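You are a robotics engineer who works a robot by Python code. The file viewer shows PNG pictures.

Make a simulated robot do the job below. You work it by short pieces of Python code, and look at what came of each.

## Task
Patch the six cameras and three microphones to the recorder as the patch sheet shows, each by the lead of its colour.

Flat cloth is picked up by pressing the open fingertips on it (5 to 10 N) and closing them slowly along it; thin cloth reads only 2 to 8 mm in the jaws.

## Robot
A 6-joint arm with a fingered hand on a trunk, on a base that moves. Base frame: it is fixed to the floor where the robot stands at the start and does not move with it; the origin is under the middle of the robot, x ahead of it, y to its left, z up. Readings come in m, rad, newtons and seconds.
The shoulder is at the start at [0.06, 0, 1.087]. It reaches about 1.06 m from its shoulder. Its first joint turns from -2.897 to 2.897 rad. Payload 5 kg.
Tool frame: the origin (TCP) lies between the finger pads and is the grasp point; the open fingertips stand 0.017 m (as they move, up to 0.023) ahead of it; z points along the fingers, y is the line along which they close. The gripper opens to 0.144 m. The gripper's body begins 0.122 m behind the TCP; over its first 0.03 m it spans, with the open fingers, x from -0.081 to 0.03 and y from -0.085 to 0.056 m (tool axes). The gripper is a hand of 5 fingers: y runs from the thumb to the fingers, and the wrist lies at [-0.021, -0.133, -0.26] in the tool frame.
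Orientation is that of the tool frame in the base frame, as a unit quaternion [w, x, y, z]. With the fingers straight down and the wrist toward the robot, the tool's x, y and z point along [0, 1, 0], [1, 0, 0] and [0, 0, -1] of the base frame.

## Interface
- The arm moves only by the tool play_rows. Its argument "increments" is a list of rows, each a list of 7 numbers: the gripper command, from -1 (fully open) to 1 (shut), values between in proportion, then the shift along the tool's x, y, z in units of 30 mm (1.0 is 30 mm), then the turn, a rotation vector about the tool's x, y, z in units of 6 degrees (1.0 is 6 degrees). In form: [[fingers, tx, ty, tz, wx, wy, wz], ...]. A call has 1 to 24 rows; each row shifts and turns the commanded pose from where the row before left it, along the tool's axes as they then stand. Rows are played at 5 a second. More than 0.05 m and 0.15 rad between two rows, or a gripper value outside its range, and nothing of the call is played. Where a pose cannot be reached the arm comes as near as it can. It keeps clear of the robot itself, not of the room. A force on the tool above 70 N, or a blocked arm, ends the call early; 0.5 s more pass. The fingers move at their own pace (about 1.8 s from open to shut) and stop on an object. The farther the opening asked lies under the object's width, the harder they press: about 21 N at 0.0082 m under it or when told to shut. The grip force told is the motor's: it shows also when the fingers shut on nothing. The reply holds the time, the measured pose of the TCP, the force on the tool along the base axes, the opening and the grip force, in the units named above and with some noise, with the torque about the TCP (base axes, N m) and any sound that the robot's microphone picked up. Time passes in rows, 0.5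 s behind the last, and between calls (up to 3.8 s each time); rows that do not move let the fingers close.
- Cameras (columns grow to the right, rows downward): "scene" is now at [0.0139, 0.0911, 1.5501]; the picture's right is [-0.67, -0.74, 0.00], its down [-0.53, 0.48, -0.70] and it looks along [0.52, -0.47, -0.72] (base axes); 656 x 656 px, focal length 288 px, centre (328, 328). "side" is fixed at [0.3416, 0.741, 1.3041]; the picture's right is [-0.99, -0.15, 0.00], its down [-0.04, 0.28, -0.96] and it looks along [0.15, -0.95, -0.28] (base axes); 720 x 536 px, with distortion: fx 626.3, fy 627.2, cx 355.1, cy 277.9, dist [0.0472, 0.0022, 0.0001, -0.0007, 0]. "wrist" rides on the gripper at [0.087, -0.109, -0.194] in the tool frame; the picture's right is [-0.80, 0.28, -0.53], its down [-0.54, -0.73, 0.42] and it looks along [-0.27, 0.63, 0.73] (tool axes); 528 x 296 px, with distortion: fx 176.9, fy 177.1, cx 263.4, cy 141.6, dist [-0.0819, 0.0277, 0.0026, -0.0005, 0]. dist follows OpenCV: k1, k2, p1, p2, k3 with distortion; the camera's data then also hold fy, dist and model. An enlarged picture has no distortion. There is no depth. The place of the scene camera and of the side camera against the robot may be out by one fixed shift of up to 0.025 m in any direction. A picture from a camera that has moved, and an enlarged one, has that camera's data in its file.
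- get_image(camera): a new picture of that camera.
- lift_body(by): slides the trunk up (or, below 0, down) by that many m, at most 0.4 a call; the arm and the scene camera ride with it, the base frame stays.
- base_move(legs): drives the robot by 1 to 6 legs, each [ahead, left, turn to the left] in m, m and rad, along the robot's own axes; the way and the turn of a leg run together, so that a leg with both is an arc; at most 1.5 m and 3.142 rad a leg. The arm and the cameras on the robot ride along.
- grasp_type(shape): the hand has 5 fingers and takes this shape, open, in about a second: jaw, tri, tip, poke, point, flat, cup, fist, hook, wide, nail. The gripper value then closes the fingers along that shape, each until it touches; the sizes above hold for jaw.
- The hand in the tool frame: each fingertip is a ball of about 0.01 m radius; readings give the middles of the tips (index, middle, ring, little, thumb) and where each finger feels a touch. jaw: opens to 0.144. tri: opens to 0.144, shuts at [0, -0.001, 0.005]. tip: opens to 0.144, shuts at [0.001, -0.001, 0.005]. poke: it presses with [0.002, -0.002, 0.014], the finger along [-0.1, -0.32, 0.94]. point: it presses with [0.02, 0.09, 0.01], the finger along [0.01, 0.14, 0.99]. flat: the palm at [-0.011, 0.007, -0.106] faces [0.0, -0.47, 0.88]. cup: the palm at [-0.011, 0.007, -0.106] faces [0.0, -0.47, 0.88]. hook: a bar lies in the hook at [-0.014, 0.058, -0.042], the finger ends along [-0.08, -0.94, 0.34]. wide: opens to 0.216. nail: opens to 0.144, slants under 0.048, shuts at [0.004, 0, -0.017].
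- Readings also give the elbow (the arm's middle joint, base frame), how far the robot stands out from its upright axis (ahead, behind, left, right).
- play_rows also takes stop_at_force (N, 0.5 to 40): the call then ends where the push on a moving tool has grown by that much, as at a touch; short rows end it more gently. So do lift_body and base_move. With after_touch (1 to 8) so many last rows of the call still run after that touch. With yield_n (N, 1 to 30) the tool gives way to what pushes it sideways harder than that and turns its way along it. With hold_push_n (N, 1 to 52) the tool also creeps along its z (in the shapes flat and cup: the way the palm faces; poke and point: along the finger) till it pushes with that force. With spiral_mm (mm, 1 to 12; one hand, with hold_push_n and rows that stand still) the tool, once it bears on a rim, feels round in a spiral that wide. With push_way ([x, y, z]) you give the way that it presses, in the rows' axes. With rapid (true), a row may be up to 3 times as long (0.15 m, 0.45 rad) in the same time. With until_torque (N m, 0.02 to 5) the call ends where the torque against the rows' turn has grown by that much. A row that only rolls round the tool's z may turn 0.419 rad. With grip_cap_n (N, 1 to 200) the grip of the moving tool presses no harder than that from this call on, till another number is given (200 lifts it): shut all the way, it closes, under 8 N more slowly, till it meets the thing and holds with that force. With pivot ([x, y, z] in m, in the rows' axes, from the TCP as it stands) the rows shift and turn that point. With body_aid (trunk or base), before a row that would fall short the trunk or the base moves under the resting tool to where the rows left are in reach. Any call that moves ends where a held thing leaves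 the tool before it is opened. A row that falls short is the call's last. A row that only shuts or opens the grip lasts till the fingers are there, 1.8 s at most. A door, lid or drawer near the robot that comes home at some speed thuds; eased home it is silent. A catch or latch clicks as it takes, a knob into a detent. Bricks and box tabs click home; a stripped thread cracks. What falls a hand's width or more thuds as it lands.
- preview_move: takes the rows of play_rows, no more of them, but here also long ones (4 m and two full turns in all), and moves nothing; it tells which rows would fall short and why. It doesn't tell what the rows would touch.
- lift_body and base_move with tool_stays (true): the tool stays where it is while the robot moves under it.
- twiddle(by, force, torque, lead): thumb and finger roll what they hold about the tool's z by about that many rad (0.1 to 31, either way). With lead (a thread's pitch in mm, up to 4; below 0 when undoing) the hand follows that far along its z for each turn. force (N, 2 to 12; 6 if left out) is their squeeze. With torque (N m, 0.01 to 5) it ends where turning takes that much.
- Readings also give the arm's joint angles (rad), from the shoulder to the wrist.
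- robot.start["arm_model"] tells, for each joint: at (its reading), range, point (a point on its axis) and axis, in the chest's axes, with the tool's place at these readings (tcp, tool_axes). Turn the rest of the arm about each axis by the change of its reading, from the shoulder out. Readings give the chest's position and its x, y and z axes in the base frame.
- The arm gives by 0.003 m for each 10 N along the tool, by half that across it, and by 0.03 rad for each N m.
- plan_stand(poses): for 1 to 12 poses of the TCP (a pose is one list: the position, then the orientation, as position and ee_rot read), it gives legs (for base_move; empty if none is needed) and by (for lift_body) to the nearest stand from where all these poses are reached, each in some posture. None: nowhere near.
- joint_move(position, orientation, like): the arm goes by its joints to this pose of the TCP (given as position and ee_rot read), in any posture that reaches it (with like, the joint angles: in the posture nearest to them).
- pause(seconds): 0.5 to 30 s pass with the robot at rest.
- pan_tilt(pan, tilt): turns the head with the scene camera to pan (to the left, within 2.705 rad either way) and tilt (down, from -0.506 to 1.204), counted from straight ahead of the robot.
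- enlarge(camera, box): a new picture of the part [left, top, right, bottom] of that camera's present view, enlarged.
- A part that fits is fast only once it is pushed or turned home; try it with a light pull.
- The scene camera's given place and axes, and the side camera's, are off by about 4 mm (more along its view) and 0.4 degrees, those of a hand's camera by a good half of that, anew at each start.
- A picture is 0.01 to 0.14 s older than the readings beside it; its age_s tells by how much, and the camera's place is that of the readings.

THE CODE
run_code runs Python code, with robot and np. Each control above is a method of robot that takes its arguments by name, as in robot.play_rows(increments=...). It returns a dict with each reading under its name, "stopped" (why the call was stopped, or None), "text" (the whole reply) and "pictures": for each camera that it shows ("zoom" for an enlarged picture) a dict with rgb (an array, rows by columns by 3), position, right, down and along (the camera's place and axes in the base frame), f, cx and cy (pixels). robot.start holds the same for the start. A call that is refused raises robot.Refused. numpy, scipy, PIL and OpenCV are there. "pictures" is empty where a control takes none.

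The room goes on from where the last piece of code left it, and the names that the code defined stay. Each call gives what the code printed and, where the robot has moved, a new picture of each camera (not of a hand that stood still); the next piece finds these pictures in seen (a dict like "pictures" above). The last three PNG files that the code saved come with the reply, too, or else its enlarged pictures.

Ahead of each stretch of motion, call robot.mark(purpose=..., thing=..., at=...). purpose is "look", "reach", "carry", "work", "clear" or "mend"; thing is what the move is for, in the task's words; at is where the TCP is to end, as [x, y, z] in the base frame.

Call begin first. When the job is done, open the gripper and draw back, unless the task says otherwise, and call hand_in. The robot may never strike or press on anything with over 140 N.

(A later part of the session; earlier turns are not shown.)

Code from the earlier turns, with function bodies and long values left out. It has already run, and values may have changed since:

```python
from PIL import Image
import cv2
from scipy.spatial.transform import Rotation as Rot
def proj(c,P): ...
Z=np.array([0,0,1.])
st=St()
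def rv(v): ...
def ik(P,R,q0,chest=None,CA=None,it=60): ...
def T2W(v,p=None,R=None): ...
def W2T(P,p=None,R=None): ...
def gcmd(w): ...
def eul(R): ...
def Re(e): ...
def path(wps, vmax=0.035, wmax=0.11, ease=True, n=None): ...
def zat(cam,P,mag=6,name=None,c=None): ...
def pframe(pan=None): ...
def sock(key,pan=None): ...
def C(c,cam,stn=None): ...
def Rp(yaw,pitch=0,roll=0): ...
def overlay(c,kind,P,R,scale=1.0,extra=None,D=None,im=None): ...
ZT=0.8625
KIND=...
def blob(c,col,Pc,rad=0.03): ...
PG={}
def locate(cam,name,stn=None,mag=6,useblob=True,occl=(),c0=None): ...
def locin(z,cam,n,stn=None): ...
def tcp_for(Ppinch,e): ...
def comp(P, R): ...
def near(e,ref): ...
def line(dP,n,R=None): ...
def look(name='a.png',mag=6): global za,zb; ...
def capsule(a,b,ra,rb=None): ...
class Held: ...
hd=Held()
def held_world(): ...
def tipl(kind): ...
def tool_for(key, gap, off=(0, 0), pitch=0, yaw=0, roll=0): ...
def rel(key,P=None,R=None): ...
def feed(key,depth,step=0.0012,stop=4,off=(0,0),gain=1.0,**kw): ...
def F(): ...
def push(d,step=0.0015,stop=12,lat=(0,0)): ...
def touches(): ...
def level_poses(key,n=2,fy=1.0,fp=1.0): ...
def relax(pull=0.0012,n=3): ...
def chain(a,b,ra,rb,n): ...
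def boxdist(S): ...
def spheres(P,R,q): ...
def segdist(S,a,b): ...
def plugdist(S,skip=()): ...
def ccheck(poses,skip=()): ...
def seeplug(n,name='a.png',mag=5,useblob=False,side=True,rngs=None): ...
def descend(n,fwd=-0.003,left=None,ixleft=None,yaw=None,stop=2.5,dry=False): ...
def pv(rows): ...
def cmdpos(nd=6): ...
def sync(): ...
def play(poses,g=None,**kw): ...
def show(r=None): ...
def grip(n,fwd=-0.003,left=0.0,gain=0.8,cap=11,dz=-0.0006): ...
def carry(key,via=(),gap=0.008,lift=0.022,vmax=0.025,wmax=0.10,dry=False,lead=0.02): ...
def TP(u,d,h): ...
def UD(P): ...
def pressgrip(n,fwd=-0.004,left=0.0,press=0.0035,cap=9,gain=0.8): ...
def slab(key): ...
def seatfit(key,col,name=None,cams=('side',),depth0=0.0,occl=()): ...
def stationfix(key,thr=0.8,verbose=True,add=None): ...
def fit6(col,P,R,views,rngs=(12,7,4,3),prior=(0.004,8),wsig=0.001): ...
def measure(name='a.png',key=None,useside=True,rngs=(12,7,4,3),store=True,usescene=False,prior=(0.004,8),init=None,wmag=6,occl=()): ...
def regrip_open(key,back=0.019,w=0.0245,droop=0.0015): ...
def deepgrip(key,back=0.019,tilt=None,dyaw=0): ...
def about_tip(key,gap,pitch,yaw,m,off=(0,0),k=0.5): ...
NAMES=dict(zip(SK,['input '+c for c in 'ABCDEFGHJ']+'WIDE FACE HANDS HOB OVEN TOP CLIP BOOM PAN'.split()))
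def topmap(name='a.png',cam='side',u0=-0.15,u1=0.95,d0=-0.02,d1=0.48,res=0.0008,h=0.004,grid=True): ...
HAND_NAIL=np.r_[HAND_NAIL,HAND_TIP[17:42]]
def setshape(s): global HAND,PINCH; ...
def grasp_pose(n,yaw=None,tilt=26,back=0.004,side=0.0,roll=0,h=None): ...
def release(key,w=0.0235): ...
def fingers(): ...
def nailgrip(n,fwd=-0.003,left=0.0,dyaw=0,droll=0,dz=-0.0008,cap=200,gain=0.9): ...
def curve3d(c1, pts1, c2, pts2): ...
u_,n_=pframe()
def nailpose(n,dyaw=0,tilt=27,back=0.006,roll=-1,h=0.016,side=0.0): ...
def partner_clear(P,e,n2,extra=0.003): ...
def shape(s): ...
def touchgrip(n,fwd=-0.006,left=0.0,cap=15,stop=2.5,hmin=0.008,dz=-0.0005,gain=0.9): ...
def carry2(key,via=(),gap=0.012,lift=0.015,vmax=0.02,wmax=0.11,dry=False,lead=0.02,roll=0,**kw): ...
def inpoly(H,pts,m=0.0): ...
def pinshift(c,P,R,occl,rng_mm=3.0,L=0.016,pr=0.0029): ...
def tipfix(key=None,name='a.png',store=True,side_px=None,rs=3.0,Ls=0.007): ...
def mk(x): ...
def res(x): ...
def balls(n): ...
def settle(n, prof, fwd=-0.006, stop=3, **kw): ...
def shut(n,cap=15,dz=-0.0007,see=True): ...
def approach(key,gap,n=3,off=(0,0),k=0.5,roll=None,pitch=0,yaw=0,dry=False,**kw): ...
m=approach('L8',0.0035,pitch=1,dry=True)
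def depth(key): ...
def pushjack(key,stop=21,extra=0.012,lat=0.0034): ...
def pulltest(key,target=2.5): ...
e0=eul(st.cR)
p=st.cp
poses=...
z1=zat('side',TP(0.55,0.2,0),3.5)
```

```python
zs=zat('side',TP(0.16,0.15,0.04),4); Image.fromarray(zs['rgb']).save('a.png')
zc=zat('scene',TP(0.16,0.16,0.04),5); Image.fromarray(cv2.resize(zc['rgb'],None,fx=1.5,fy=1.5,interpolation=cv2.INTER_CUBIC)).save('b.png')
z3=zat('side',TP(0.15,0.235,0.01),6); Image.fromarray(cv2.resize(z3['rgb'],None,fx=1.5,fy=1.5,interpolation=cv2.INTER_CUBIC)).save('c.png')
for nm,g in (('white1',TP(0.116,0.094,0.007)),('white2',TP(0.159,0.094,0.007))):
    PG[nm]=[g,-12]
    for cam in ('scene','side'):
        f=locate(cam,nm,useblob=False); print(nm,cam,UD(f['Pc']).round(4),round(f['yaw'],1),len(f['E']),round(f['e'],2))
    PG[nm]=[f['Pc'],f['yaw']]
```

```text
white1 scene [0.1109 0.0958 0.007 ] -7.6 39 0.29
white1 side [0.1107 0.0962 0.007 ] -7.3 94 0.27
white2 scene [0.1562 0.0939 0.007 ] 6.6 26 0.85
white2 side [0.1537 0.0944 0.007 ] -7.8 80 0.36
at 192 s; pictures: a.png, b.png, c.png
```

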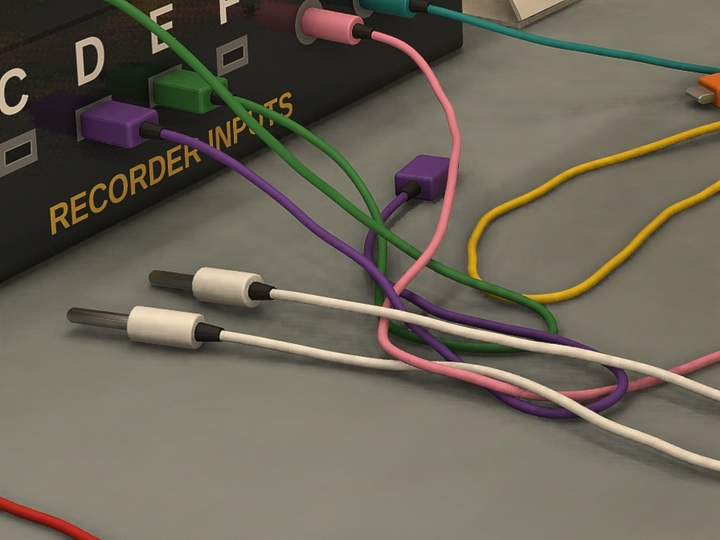

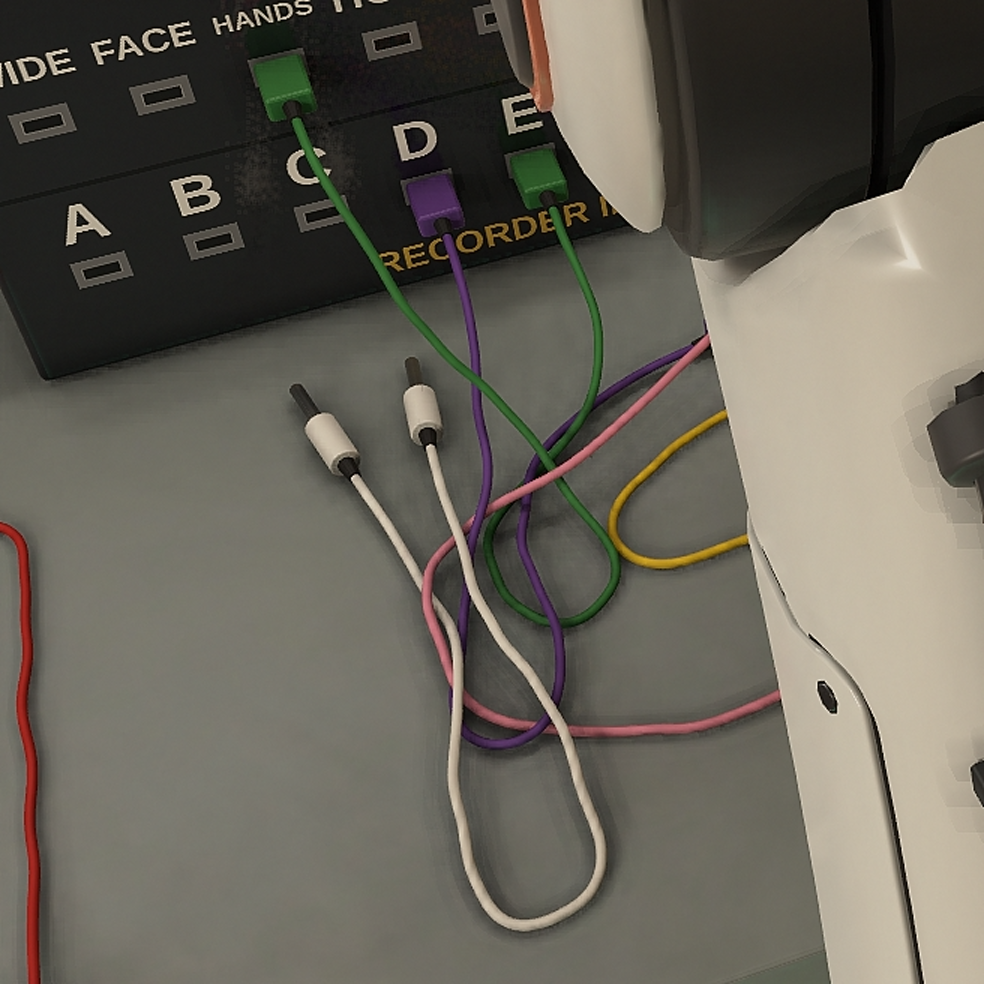

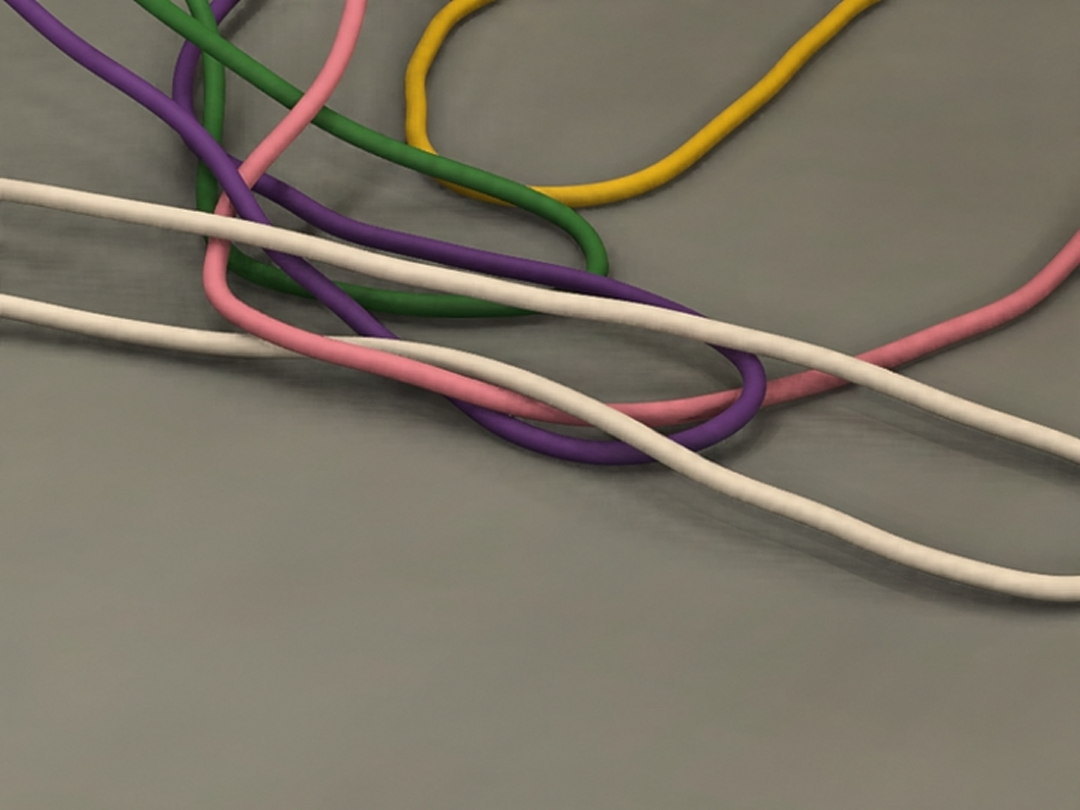

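```python
cS=C(zs,'side'); cC=C(zc,'scene')
g3=curve3d(cC,np.array([(297,118),(315,160),(345,205),(372,250),(395,290),(422,328),(450,360),(500,405),(550,460),(605,535)])/1.5,cS,[(20,-60),(60,-45),(125,0),(170,42),(220,95),(290,160),(370,220),(440,268),(490,288),(530,300)])
pD=curve3d(cC,np.array([(447,236),(462,280),(473,330),(477,390),(487,450),(483,505),(470,560)])/1.5,cS,[(160,130),(200,143),(250,182),(310,230),(370,268),(410,315),(460,360)])
G3=np.array([p for p,e in g3]); PDl=np.array([p for p,e in pD])
print([(UD(p).round(3).tolist(),round(e*1000,1)) for p,e in g3]); print([(UD(p).round(3).tolist(),round(e*1000,1)) for p,e in pD])
def leaddist(S,L):
    return np.min([segdist(S,a,b) for a,b in zip(L[:-1],L[1:])],0)-0.0023
for dy in (0,-12,-25):
    P,e=nailpose('white1',dy,h=0.012,back=0.006,tilt=26,roll=-2,side=0.008); q,err=ik(P,Re(e),st.q); S=spheres(P,Re(e),q)
    a=leaddist(S,G3); b=leaddist(S,PDl); print(dy,'green',a.min().round(3),a.argmin(),'purple',b.min().round(3),b.argmin(),'box',boxdist(S).min().round(3),'plugs',plugdist(S).min().round(3),q.round(2))
    if dy==-12:
        for i in np.argsort(a)[:6]: print('   ',i,UD(S[i,:3]).round(3),S[i,3],a[i].round(3))
print(np.round(HAND_NAIL*1000,0)[18:])
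```

```text
[([0.137, 0.044, 0.139], np.float64(0.3)), ([0.138, 0.062, 0.13], np.float64(0.2)), ([0.144, 0.076, 0.115], np.float64(0.1)), ([0.149, 0.089, 0.099], np.float64(0.2)), ([0.153, 0.102, 0.086], np.float64(0.2)), ([0.159, 0.113, 0.073], np.float64(0.5)), ([0.166, 0.124, 0.06], np.float64(0.3)), ([0.181, 0.138, 0.041], np.float64(0.1)), ([0.194, 0.158, 0.022], np.float64(0.4)), ([0.205, 0.193, 0.006], np.float64(0.0))]
[([0.184, 0.039, 0.056], np.float64(0.1)), ([0.184, 0.065, 0.051], np.float64(0.2)), ([0.181, 0.087, 0.041], np.float64(0.0)), ([0.175, 0.115, 0.032], np.float64(0.1)), ([0.171, 0.144, 0.024], np.float64(0.2)), ([0.162, 0.168, 0.018], np.float64(0.1)), ([0.15, 0.191, 0.013], np.float64(0.0))]
0 green -0.011 15 purple -0.001 23 box 0.091 plugs 0.054 [-0.07  0.55  0.    1.9  -1.44  0.97  2.58]
-12 green -0.007 15 purple 0.003 14 box 0.087 plugs 0.068 [-0.1   0.63  0.    1.77 -1.34  1.17  2.54]
    15 [0.158 0.126 0.064] 0.013 -0.007
    14 [0.165 0.121 0.049] 0.014 -0.006
    16 [0.151 0.132 0.08 ] 0.014499999999999999 0.004
    20 [0.151 0.133 0.032] 0.014 0.013
    13 [0.156 0.115 0.034] 0.011 0.015
    17 [0.143 0.137 0.095] 0.016 0.017
-25 green -0.002 14 purple 0.008 14 box 0.06 plugs 0.082 [-0.12  0.72  0.    1.6  -1.26  1.4   2.51]
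[[ -14.   12.  -45.   13.]
 [ -14.   30.  -46.   14.]
 [ -14.   48.  -46.   14.]
 [ -37.    0.  -58.   13.]
 [ -38.   20.  -56.   14.]
 [ -40.   40.  -55.   14.]
 [ -56.   -8.  -69.   13.]
 [ -61.    7.  -66.   14.]
 [ -66.   22.  -63.   14.]
 [ -62.   15.  -90.   18.]
 [ -58.   -3. -110.   22.]
 [ -55.  -20. -130.   26.]
 [ -20.    0. -125.   35.]
 [ -20.  -25. -138.   36.]
 [ -21.  -50. -150.   36.]
 [ -21.  -70. -176.   33.]
 [ -21.  -82. -192.   33.]
 [ -21.  -93. -207.   33.]
 [ -21. -105. -223.   33.]
 [  20.  -85. -185.    9.]
 [  35.  -92. -189.    9.]
 [  50. -100. -192.    9.]
 [  65. -108. -196.    9.]
 [  80. -115. -200.    9.]
 [  91. -118. -205.   20.]]
at 192 s; pictures: none, as the robot has not moved
```

```python
def lcheck(poses,leads):
    q=st.q.copy(); out=[]
    for P,R in poses:
        q,_=ik(P,R,q); S=spheres(P,R,q); out.append([int(leaddist(S,L).min()*1000) for L in leads])
    print('leads',out)
seatfit_prior=None
P,e=nailpose('white1',-13,h=0.0185,back=0.006,tilt=26,roll=-1,side=0.003)
robot.mark(purpose='reach',thing='white lead, first plug',at=list(P))
poses=path([(TP(0.2,0.135,0.135),[-21,26,0]),(TP(0.075,0.125,0.10),e),(TP(0.058,0.105,0.04),e),(P-u_*0.022+Z*0.013,e),(P-u_*0.003+Z*0.008,e),(P,e)],vmax=0.028)
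print([UD(p).round(3).tolist() for p,_ in poses]); ccheck(poses); lcheck(poses,[G3,PDl])
```

```text
[[0.35, 0.103, 0.15], [0.329, 0.11, 0.149], [0.303, 0.116, 0.148], [0.277, 0.122, 0.145], [0.251, 0.127, 0.142], [0.224, 0.131, 0.139], [0.198, 0.135, 0.135], [0.171, 0.137, 0.131], [0.145, 0.138, 0.126], [0.118, 0.136, 0.12], [0.093, 0.132, 0.112], [0.073, 0.123, 0.097], [0.064, 0.113, 0.074], [0.059, 0.106, 0.048], [0.068, 0.102, 0.026], [0.092, 0.098, 0.014], [0.108, 0.098, 0.008], [0.11, 0.098, 0.002]]
rows 18, box 86 mm (row 17, ball 42), plugs 66 mm (row 17, ball 14), table 8, joint step 0.07, ik err 0.0001, q [-0.09  0.61  0.    1.77 -1.32  1.17  2.53]
leads [[156, 163], [138, 152], [117, 139], [97, 128], [81, 121], [69, 113], [64, 108], [58, 106], [58, 101], [53, 101], [54, 103], [49, 97], [40, 84], [29, 71], [15, 48], [-6, 24], [-12, 7], [-9, 2]]
at 192 s; pictures: none, as the robot has not moved
```

```python
poses=poses[:-3]+[(P-u_*0.026+Z*0.014,Re(e)),(P-u_*0.013+Z*0.0105,Re(e)),(P-u_*0.004+Z*0.007,Re(e)),(P+Z*0.002,Re(e)),(P,Re(e))]
r=play(poses,gcmd(0.0235)); show()
seeplug('white1')
zs=zat('side',TP(0.14,0.1,0.06),4); Image.fromarray(zs['rgb']).save('b.png')
```

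```text
t 197.3 p [ 0.6826 -0.1276  0.8621] eul [-20.2  25.9  -1.6] | off cmd (in,right,up) 0.8 -0.4 0.5 | F back -0.5 right 0.2 up 1.6 | open 0.0243 grip 0.0
  tips [0.0039, 0.0216, -0.0151] [0.003, -0.0229, -0.0179] touch [[-0.0022, 0.0399, -0.0119], None, None, None, None] q [-0.091  0.614  1.763 -1.323  1.176  2.527]
white1 moved [-0.1 -2.   0. ] yaw -6.9 pts 68 err 0.1
   index ball from plug middle (fwd,left,over table) [ -8.9 -16.5  18.3]
   thumb ball from plug middle (fwd,left,over table) [-0.1 27.2 19.2]
at 197 s; pictures: scene, wrist, side, a.png, b.png
```

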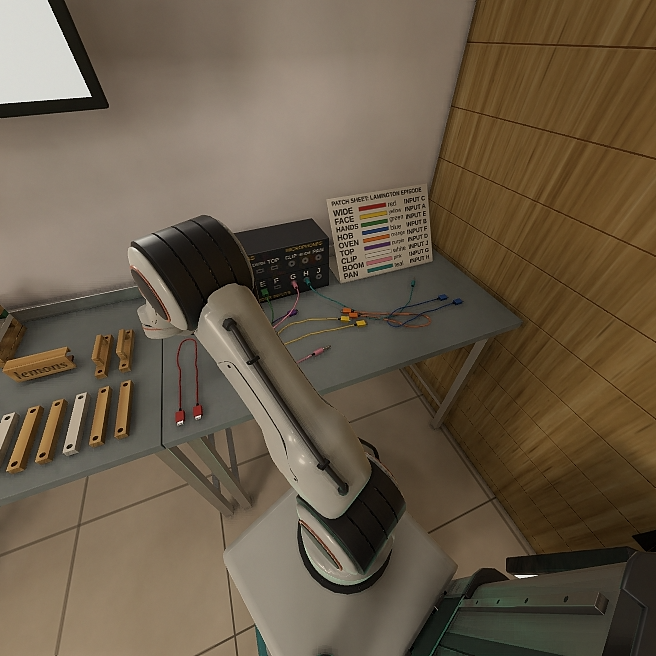

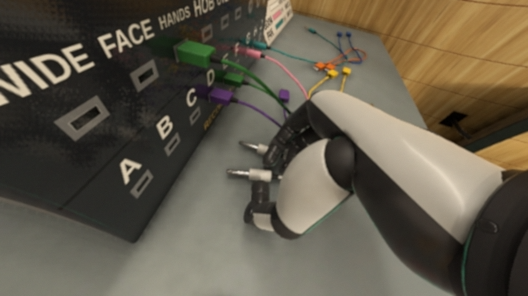

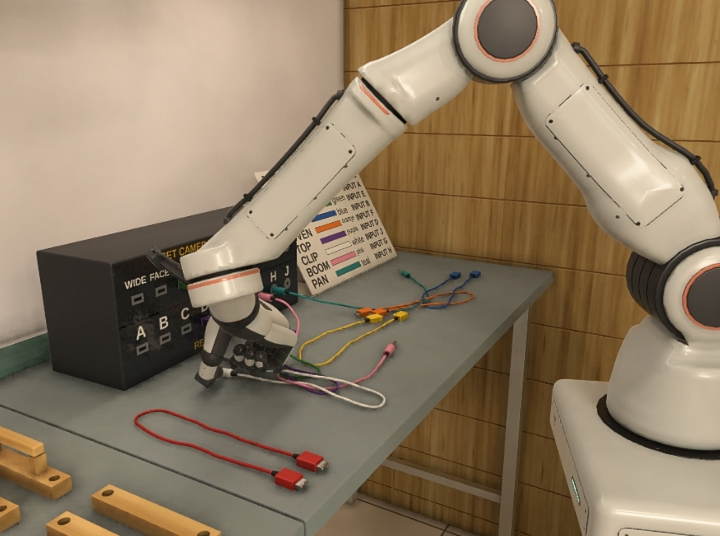

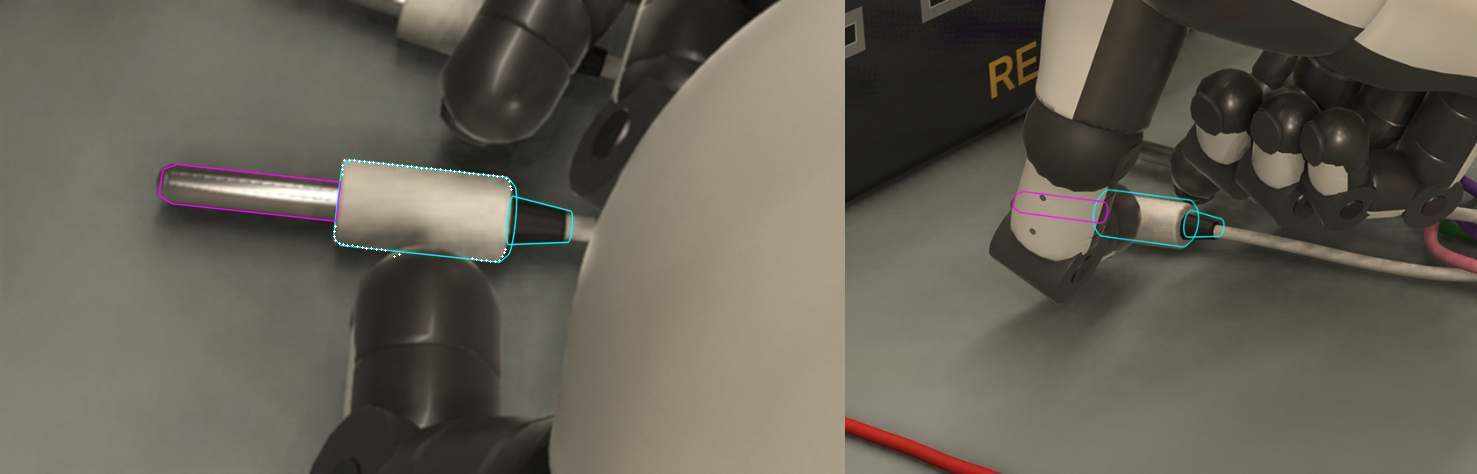

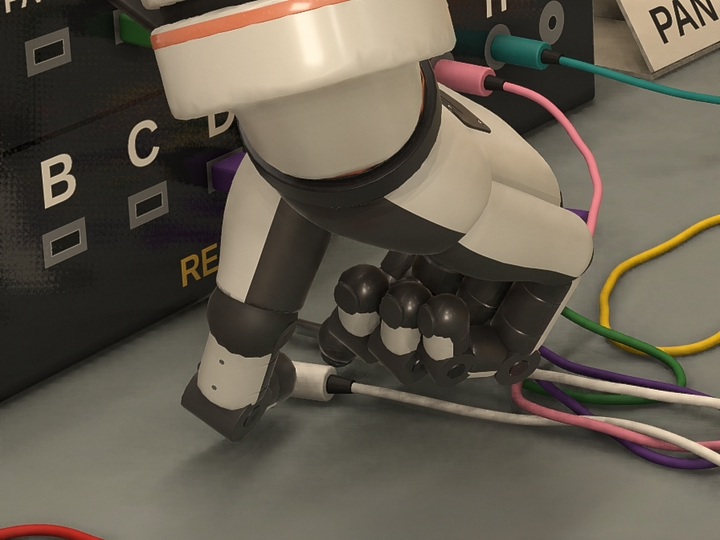

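```python
r=settle('white1',[(-0.0135,0.0170),(-0.011,0.0152),(-0.009,0.0135),(-0.008,0.012),(-0.0075,0.011),(-0.0075,0.010),(-0.0075,0.009)],fwd=-0.0055,stop=3.5)
if max(b[2] for b in balls('white1'))<0.0135: shut('white1')
else: seeplug('white1')
```

```text
STOPPED: stopped in row 3: the force on the tool changed by as much as was asked; the commanded pose now lies on the ro
t 198.4 p [ 0.6823 -0.1257  0.8615] eul [-20.2  26.   -1.5] | off cmd (in,right,up) 0.5 -1.0 0.7 | F back 0.2 right -0.3 up 3.2 | open 0.0233 grip 0.1
  tips [0.0029, 0.0222, -0.0163] [0.003, -0.0229, -0.0179] touch [[-0.0042, 0.0459, -0.025], None, None, None, None] q [-0.094  0.616  1.763 -1.325  1.18   2.527]
balls [[-11.0, -14.9, 18.3], [-0.7, 29.0, 18.7]]
white1 moved [-0.1  2.2  0. ] yaw -6.8 pts 69 err 0.23
   index ball from plug middle (fwd,left,over table) [-10.7 -17.1  18.3]
   thumb ball from plug middle (fwd,left,over table) [-0.3 26.8 18.7]
at 198 s; pictures: scene, wrist, side, a.png
```

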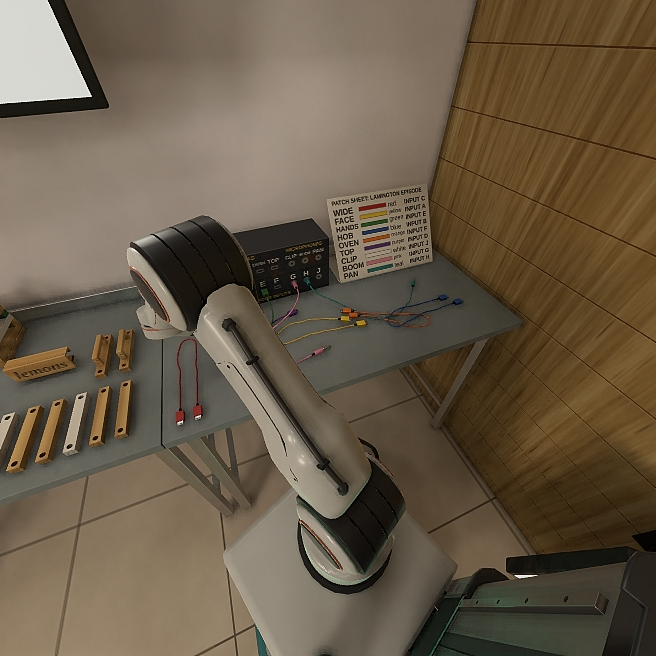

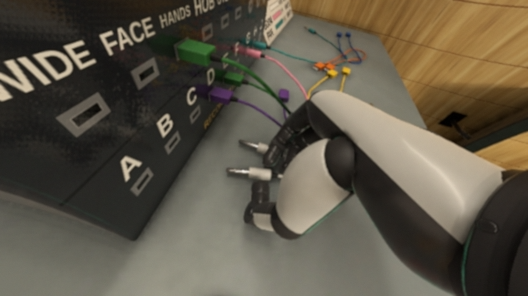

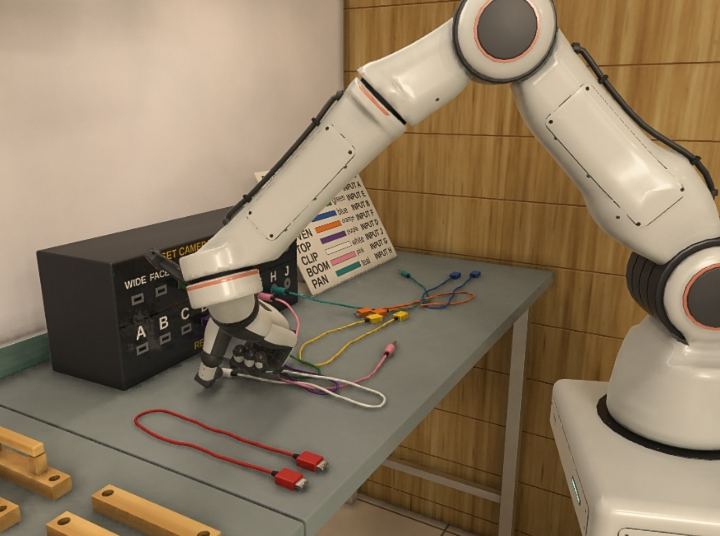

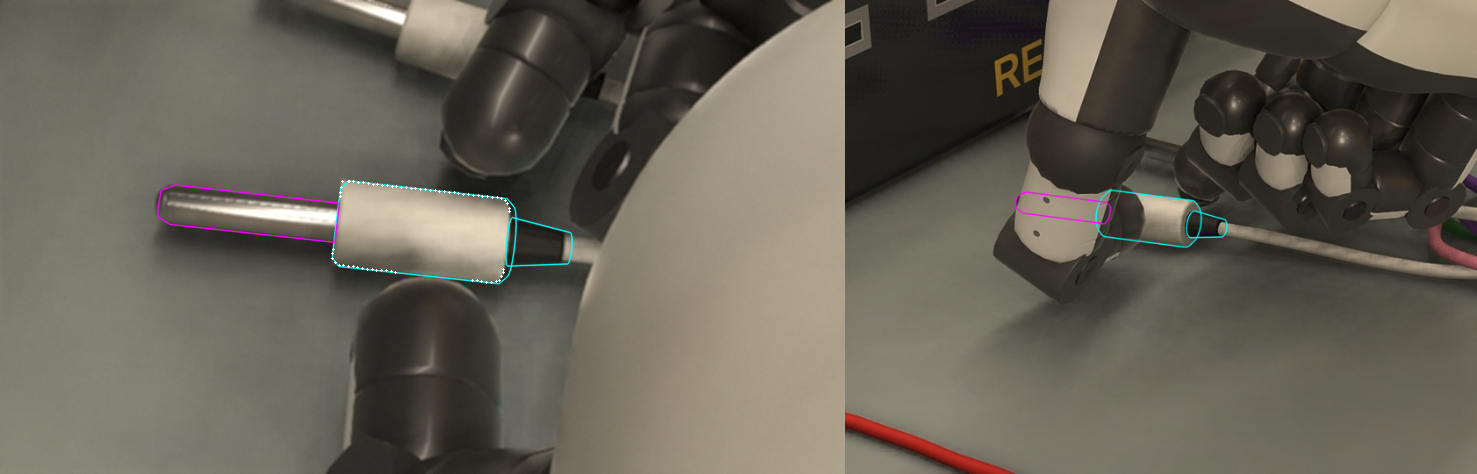

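```python
z=zat('wrist',PG['white2'][0]+Z*0.01,5); c=C(z,'wrist'); im=cv2.resize(np.clip(z['rgb'].astype(float)*1.5,0,255).astype(np.uint8),None,fx=2.4,fy=2.4,interpolation=cv2.INTER_CUBIC)
Pc,y=PG['white2']; im=overlay(c,'jack',Pc+Rp(y)@[0.0145,0,0],Rp(y),2.4,im=im)
t=T2W(st.r['touch'][0]); print(UD(t)); uv=(proj(c,t)+.5)*2.4; cv2.circle(im,(int(uv[0]),int(uv[1])),6,(255,0,0),2)
Image.fromarray(im).save('a.png'); print(st.r['ft_force'],st.r['ft_torque'])
z=zat('side',PG['white2'][0]+Z*0.01,6); Image.fromarray(cv2.resize(np.clip(z['rgb'].astype(float)*1.5,0,255).astype(np.uint8),None,fx=1.6,fy=1.6,interpolation=cv2.INTER_CUBIC)).save('b.png')
```

```text
[0.1527 0.1143 0.0235]
[-0.1, 0.4, 3.2] [-0.13, 0.09, 0.0]
at 198 s; pictures: a.png, b.png
```

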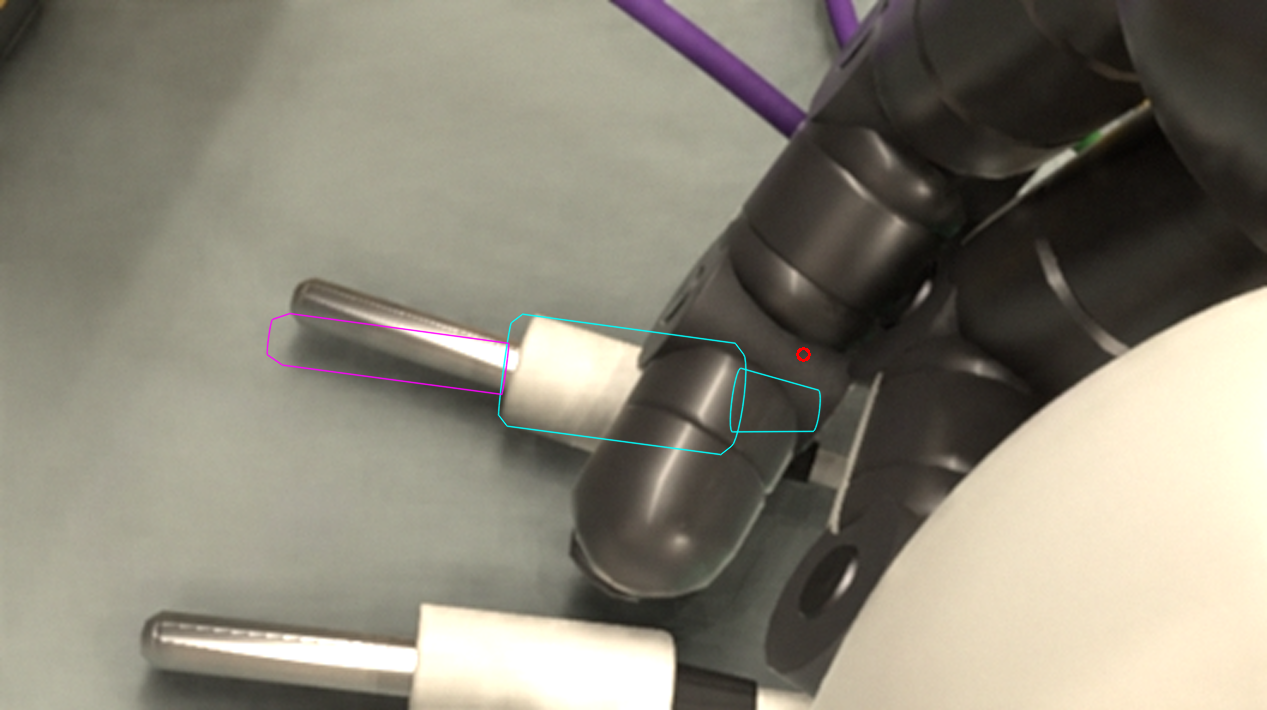

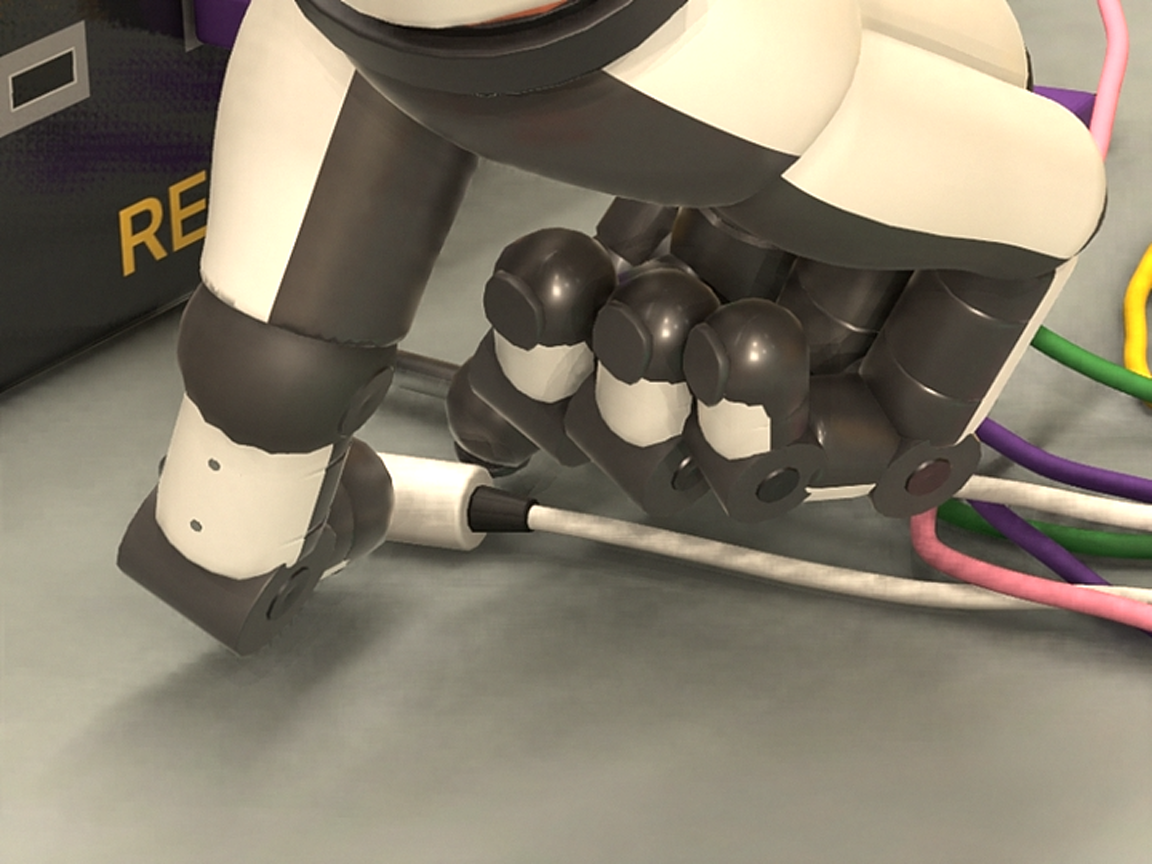

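```python
R=Rp(PG['white1'][1]); L=R[:,1]; F=R[:,0]
p=st.cp.copy()
poses=[(p+L*a+Z*b+F*c,st.cR) for a,b,c in ((0.001,0.0018,0),(0.006,0.0018,0.001),(0.011,0.001,0.002),(0.016,-0.0005,0.002),(0.020,-0.0015,0.002))]
r=play(poses,stop_at_force=4); show()
PG['white1'][0]=PG['white1'][0]+L*0.009
seeplug('white1',rngs=(25,12,7,4,3))
```

```text
t 199.8 p [ 0.6838 -0.1078  0.8586] eul [-20.4  26.1  -1.4] | off cmd (in,right,up) -1.6 1.5 -0.7 | F back 0.1 right 0.3 up 0.8 | open 0.0251 grip 0.0
  tips [0.0033, 0.0234, -0.017] [0.003, -0.0229, -0.0179] touch None q [-0.126  0.63   1.745 -1.312  1.203  2.532]
white1 moved [1.5 5.8 0. ] yaw 1.1 pts 78 err 0.14
   index ball from plug middle (fwd,left,over table) [-14.4 -13.3  16.2]
   thumb ball from plug middle (fwd,left,over table) [ 2.4 29.8 15.8]
at 200 s; pictures: scene, wrist, side, a.png
```

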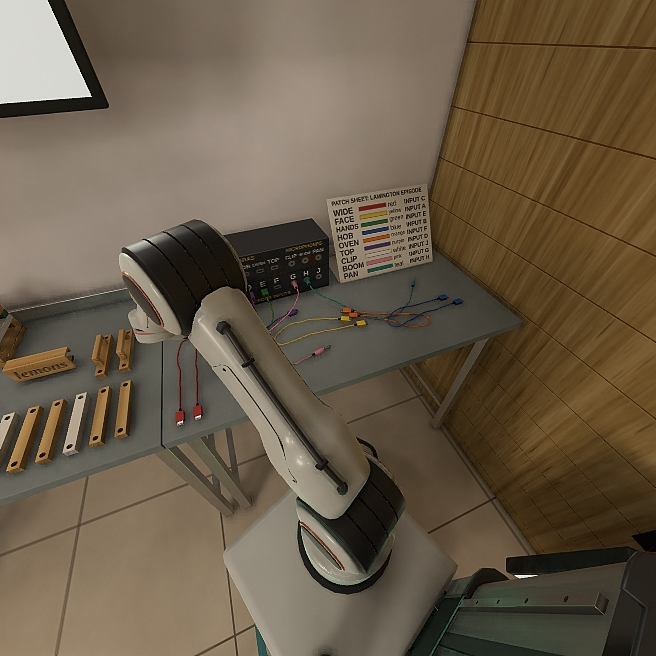

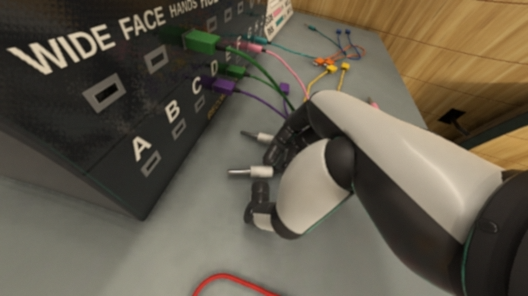

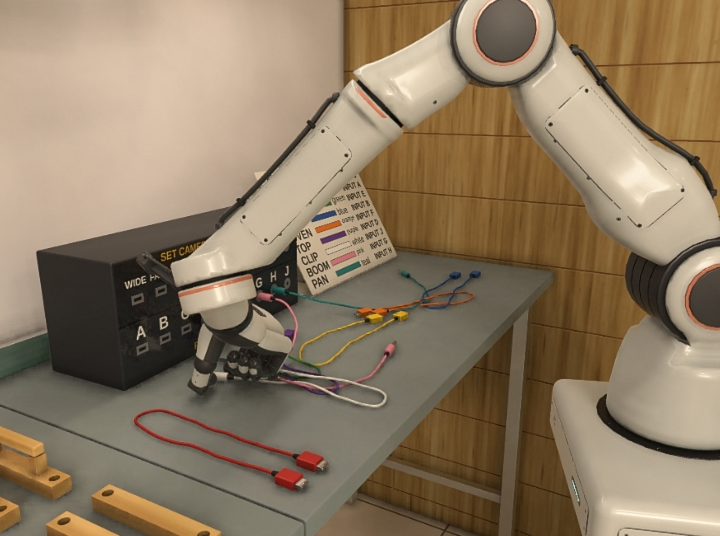

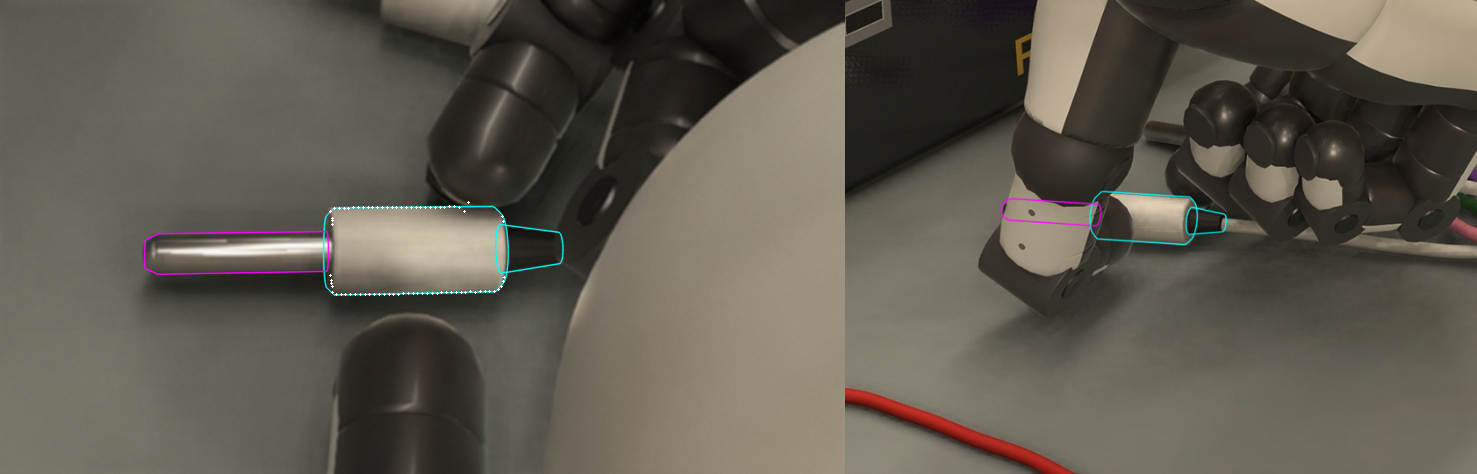

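```python
def settle(n,prof,fwd=-0.006,stop=3,dyaw=0,droll=0,**kw):
    Pc,y=PG[n]; R=Rp(y); T=np.array(st.r['fingertips'])[[0,4]]; e=eul(st.cR); poses=[]; err=st.p-st.cp; dR=st.R@st.cR.T
    bi0,bt0=balls(n)
    for k,(l,h) in enumerate(prof):
        s=min(1,(k+1)/2); Q=Re(e+[dyaw*s,0,droll*s]); B=(T@(dR@Q).T)@R; B[:,2]=(T@(dR@Q).T)[:,2]
        f0=(bi0[0]+bt0[0])/2; l0=(bi0[1]+bt0[1])/2
        x=f0+(fwd-f0)*s-B[:,0].mean(); yy=(l-B[0,1]) if l is not None else l0*(1-s)-B[:,1].mean()
        P=Pc+R@[x,yy,0]; P[2]=ZT+h-B[:,2].min(); poses.append((P-err,Q))
    r=play(poses,stop_at_force=stop,**kw); show(); print('balls',np.round(np.array(balls(n))*1000,1).tolist()); return r
r=settle('white1',[(-0.014,0.0155),(-0.0142,0.0142),(-0.014,0.0128),(-0.0135,0.0116),(-0.0135,0.0106),(-0.0135,0.0096),(-0.0135,0.0086)],fwd=-0.0055,stop=3.5,dyaw=12)
if max(b[2] for b in balls('white1'))<0.0135: shut('white1')
else: seeplug('white1')
```

```text
STOPPED: stopped in row 7: the force on the tool changed by as much as was asked; the commanded pose now lies on the ro
t 202.3 p [ 0.6867 -0.1059  0.8544] eul [-8.3 26.  -0.9] | off cmd (in,right,up) 0.6 0.8 -0.5 | F back -0.2 right 0.8 up 1.7 | open 0.024 grip 0.2
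  tips [0.0042, 0.0227, -0.0147] [0.003, -0.0229, -0.0179] touch [None, None, None, None, [-0.0029, -0.0261, -0.0071]] q [-0.096  0.559  1.88  -1.403  0.986  2.567]
balls [[-5.1, -13.6, 10.1], [0.2, 31.8, 11.8]]
t 203.3 p [ 0.6868 -0.1061  0.854 ] eul [-8.3 26.  -0.9] | off cmd (in,right,up) 0.8 1.0 -0.2 | F back 0.1 right -0.3 up 2.2 | open 0.0093 grip 7.7
  tips [0.0048, 0.0142, -0.015] [0.0038, -0.0183, -0.0183] touch [[0.0002, 0.0059, -0.0101], None, None, None, [0.0009, -0.0154, -0.0093]] q [-0.096  0.56   1.878 -1.403  0.986  2.569]
white1 moved [ 1.  -2.4  0. ] yaw 3.4 pts 36 err 0.14
   index ball from plug middle (fwd,left,over table) [ -4.6 -13.7  10.1]
   thumb ball from plug middle (fwd,left,over table) [-0.1 18.6 12.2]
 finger 0 in plug frame: touch [-19.4  -5.2  -3.4] ball [-19.1 -13.7   3.1]
 finger 4 in plug frame: touch [-14.   15.4  -4.2] ball [-14.6  18.6   5.2]
at 203 s; pictures: scene, wrist, side, a.png
```

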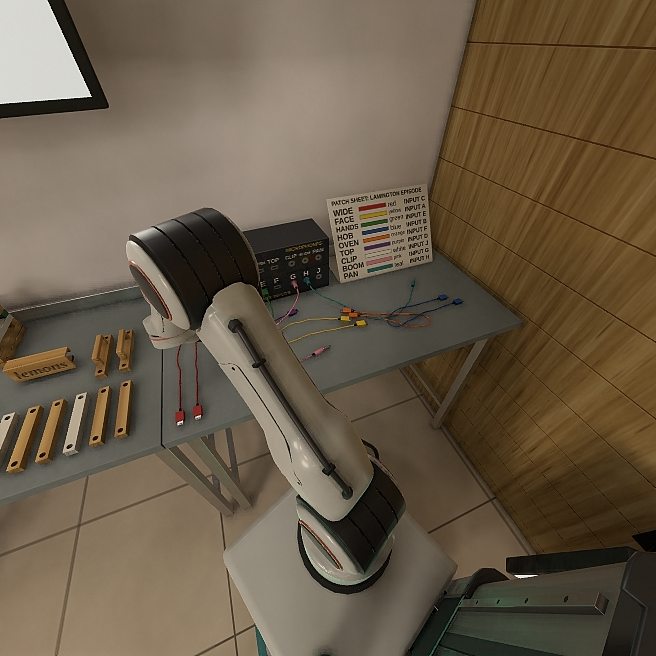

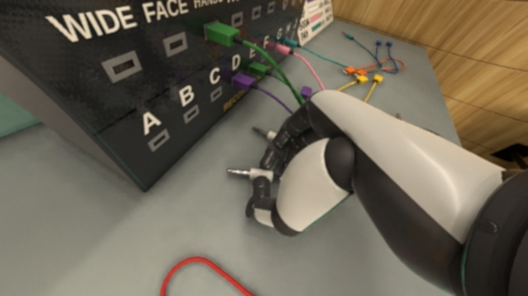

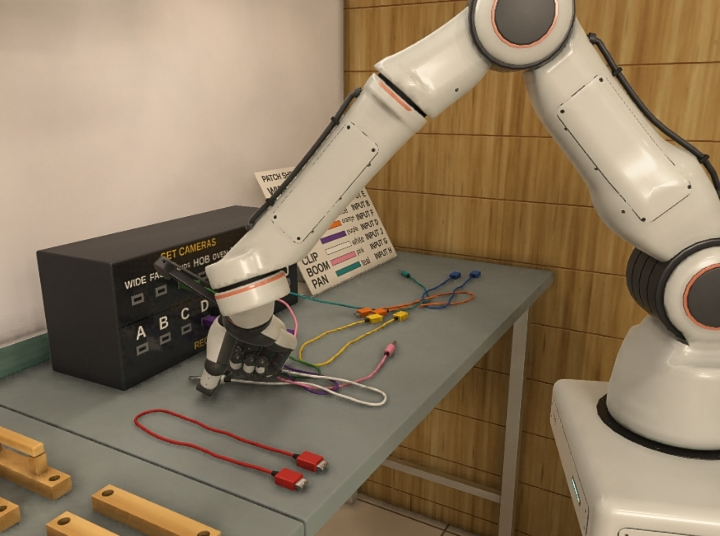

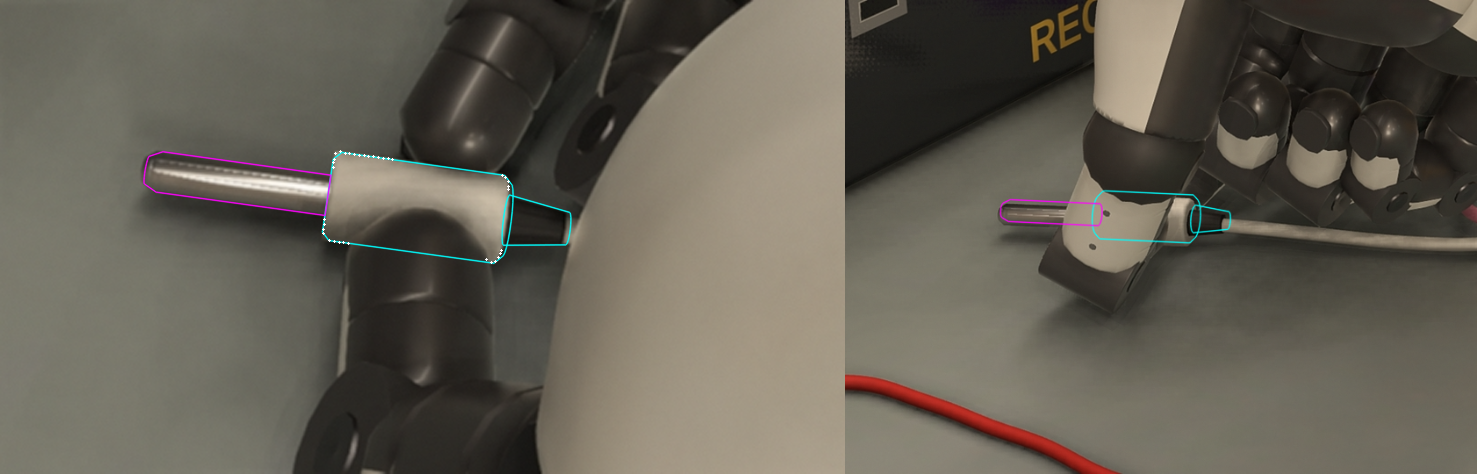

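```python
seeplug('white1'); Pc,y=PG['white1']; R=Rp(y); P=Pc+R@[0.0145,0,0]; hd.p=W2T(P); hd.R=st.R.T@R
for ro in (10,14,18):
    Pe,Re_=tool_for('L9',-0.032,roll=ro); print(ro,eul(Re_).round(1),end=' '); ccheck([(Pe,Re_)])
```

```text
white1 moved [-0.  0.  0.] yaw 3.4 pts 37 err 0.23
   index ball from plug middle (fwd,left,over table) [ -4.6 -13.7  10.1]
   thumb ball from plug middle (fwd,left,over table) [-0.1 18.6 12.2]
10 [-35.1  23.6   9.8] rows 1, box -2 mm (row 0, ball 3), plugs -0 mm (row 0, ball 2), table 46, joint step 0.62, ik err 0.0000, q [ 0.53  0.69  0.    1.43 -0.99  0.93  1.99]
14 [-36.7  22.4  13.9] rows 1, box -2 mm (row 0, ball 3), plugs 3 mm (row 0, ball 2), table 44, joint step 0.67, ik err 0.0000, q [ 0.55  0.69  0.    1.42 -0.88  0.92  1.9 ]
18 [-38.3  21.2  18. ] rows 1, box -2 mm (row 0, ball 3), plugs 6 mm (row 0, ball 2), table 43, joint step 0.77, ik err 0.0000, q [ 0.58  0.69  0.    1.39 -0.77  0.92  1.8 ]
at 203 s; pictures: a.png
```

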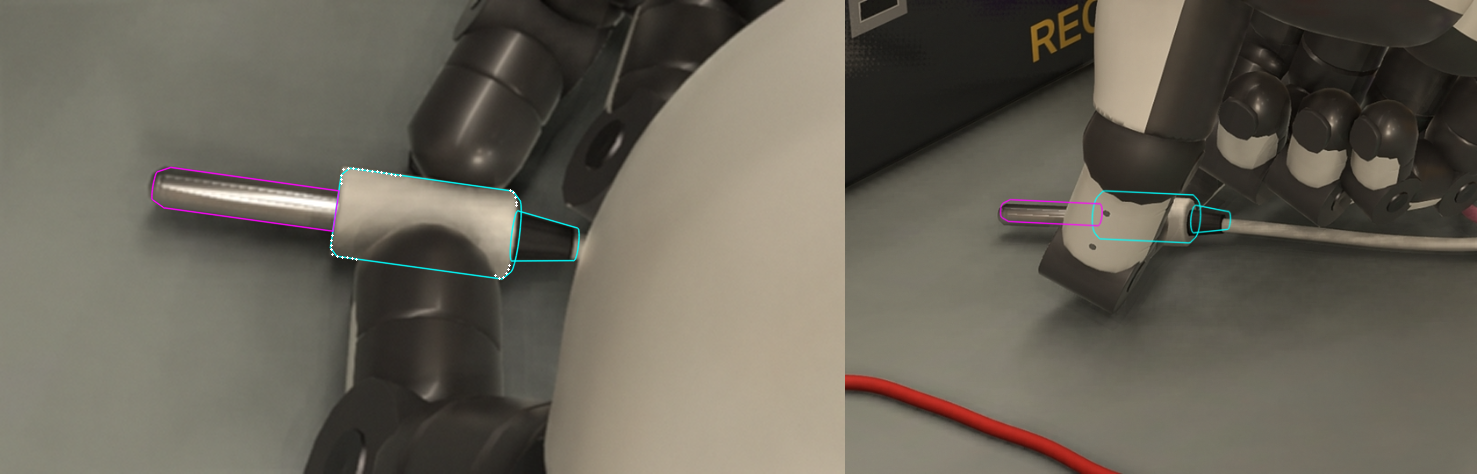

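```python
r=play([(st.cp+Z*0.001,st.cR)],gcmd(0.019))
r=settle('white1',[(None,0.0115),(None,0.0112),(None,0.0105)],fwd=-0.0072,stop=5,dyaw=11.5)
shut('white1',dz=-0.0005)
Pe,Re_=tool_for('L9',-0.032,roll=15); print(eul(Re_).round(1),end=' '); ccheck([(Pe,Re_)])
```

```text
t 205.9 p [ 0.6821 -0.1057  0.8562] eul [ 3.5 25.9 -1.3] | off cmd (in,right,up) -0.7 -0.9 0.1 | F back -0.5 right 0.2 up 0.5 | open 0.018 grip 0.1
  tips [0.0039, 0.0196, -0.0162] [0.0027, -0.0193, -0.0177] touch [None, None, None, None, [-0.0038, -0.0237, -0.0085]] q [-0.049  0.492  1.995 -1.532  0.799  2.609]
balls [[-7.9, -19.1, 13.2], [-9.3, 19.8, 13.2]]
t 207.6 p [ 0.6817 -0.1072  0.854 ] eul [ 3.5 25.9 -1.3] | off cmd (in,right,up) -0.6 0.6 -1.6 | F back -0.2 right 0.1 up 0.6 | open 0.007 grip 6.7
  tips [0.0051, 0.012, -0.0163] [0.0038, -0.0156, -0.0184] touch [[0.0031, 0.005, -0.0142], None, None, None, [0.0034, -0.0082, -0.014]] q [-0.049  0.494  1.995 -1.532  0.799  2.609]
white1 moved [-0.5 -1.4  0. ] yaw 6.8 pts 45 err 0.14
   index ball from plug middle (fwd,left,over table) [ -7.4 -12.   11.4]
   thumb ball from plug middle (fwd,left,over table) [-7.6 15.7 12.2]
 finger 0 in plug frame: touch [-22.3  -5.    1.5] ball [-21.9 -12.    4.4]
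 finger 4 in plug frame: touch [-21.1   8.1   1.2] ball [-22.1  15.7   5.2]
[-29.3  24.1  15.2] rows 1, box 9 mm (row 0, ball 0), plugs 3 mm (row 0, ball 2), table 44, joint step 0.80, ik err 0.0000, q [ 0.59  0.64  0.    1.51 -0.8   0.74  1.81]
at 208 s; pictures: scene, wrist, side, a.png
```

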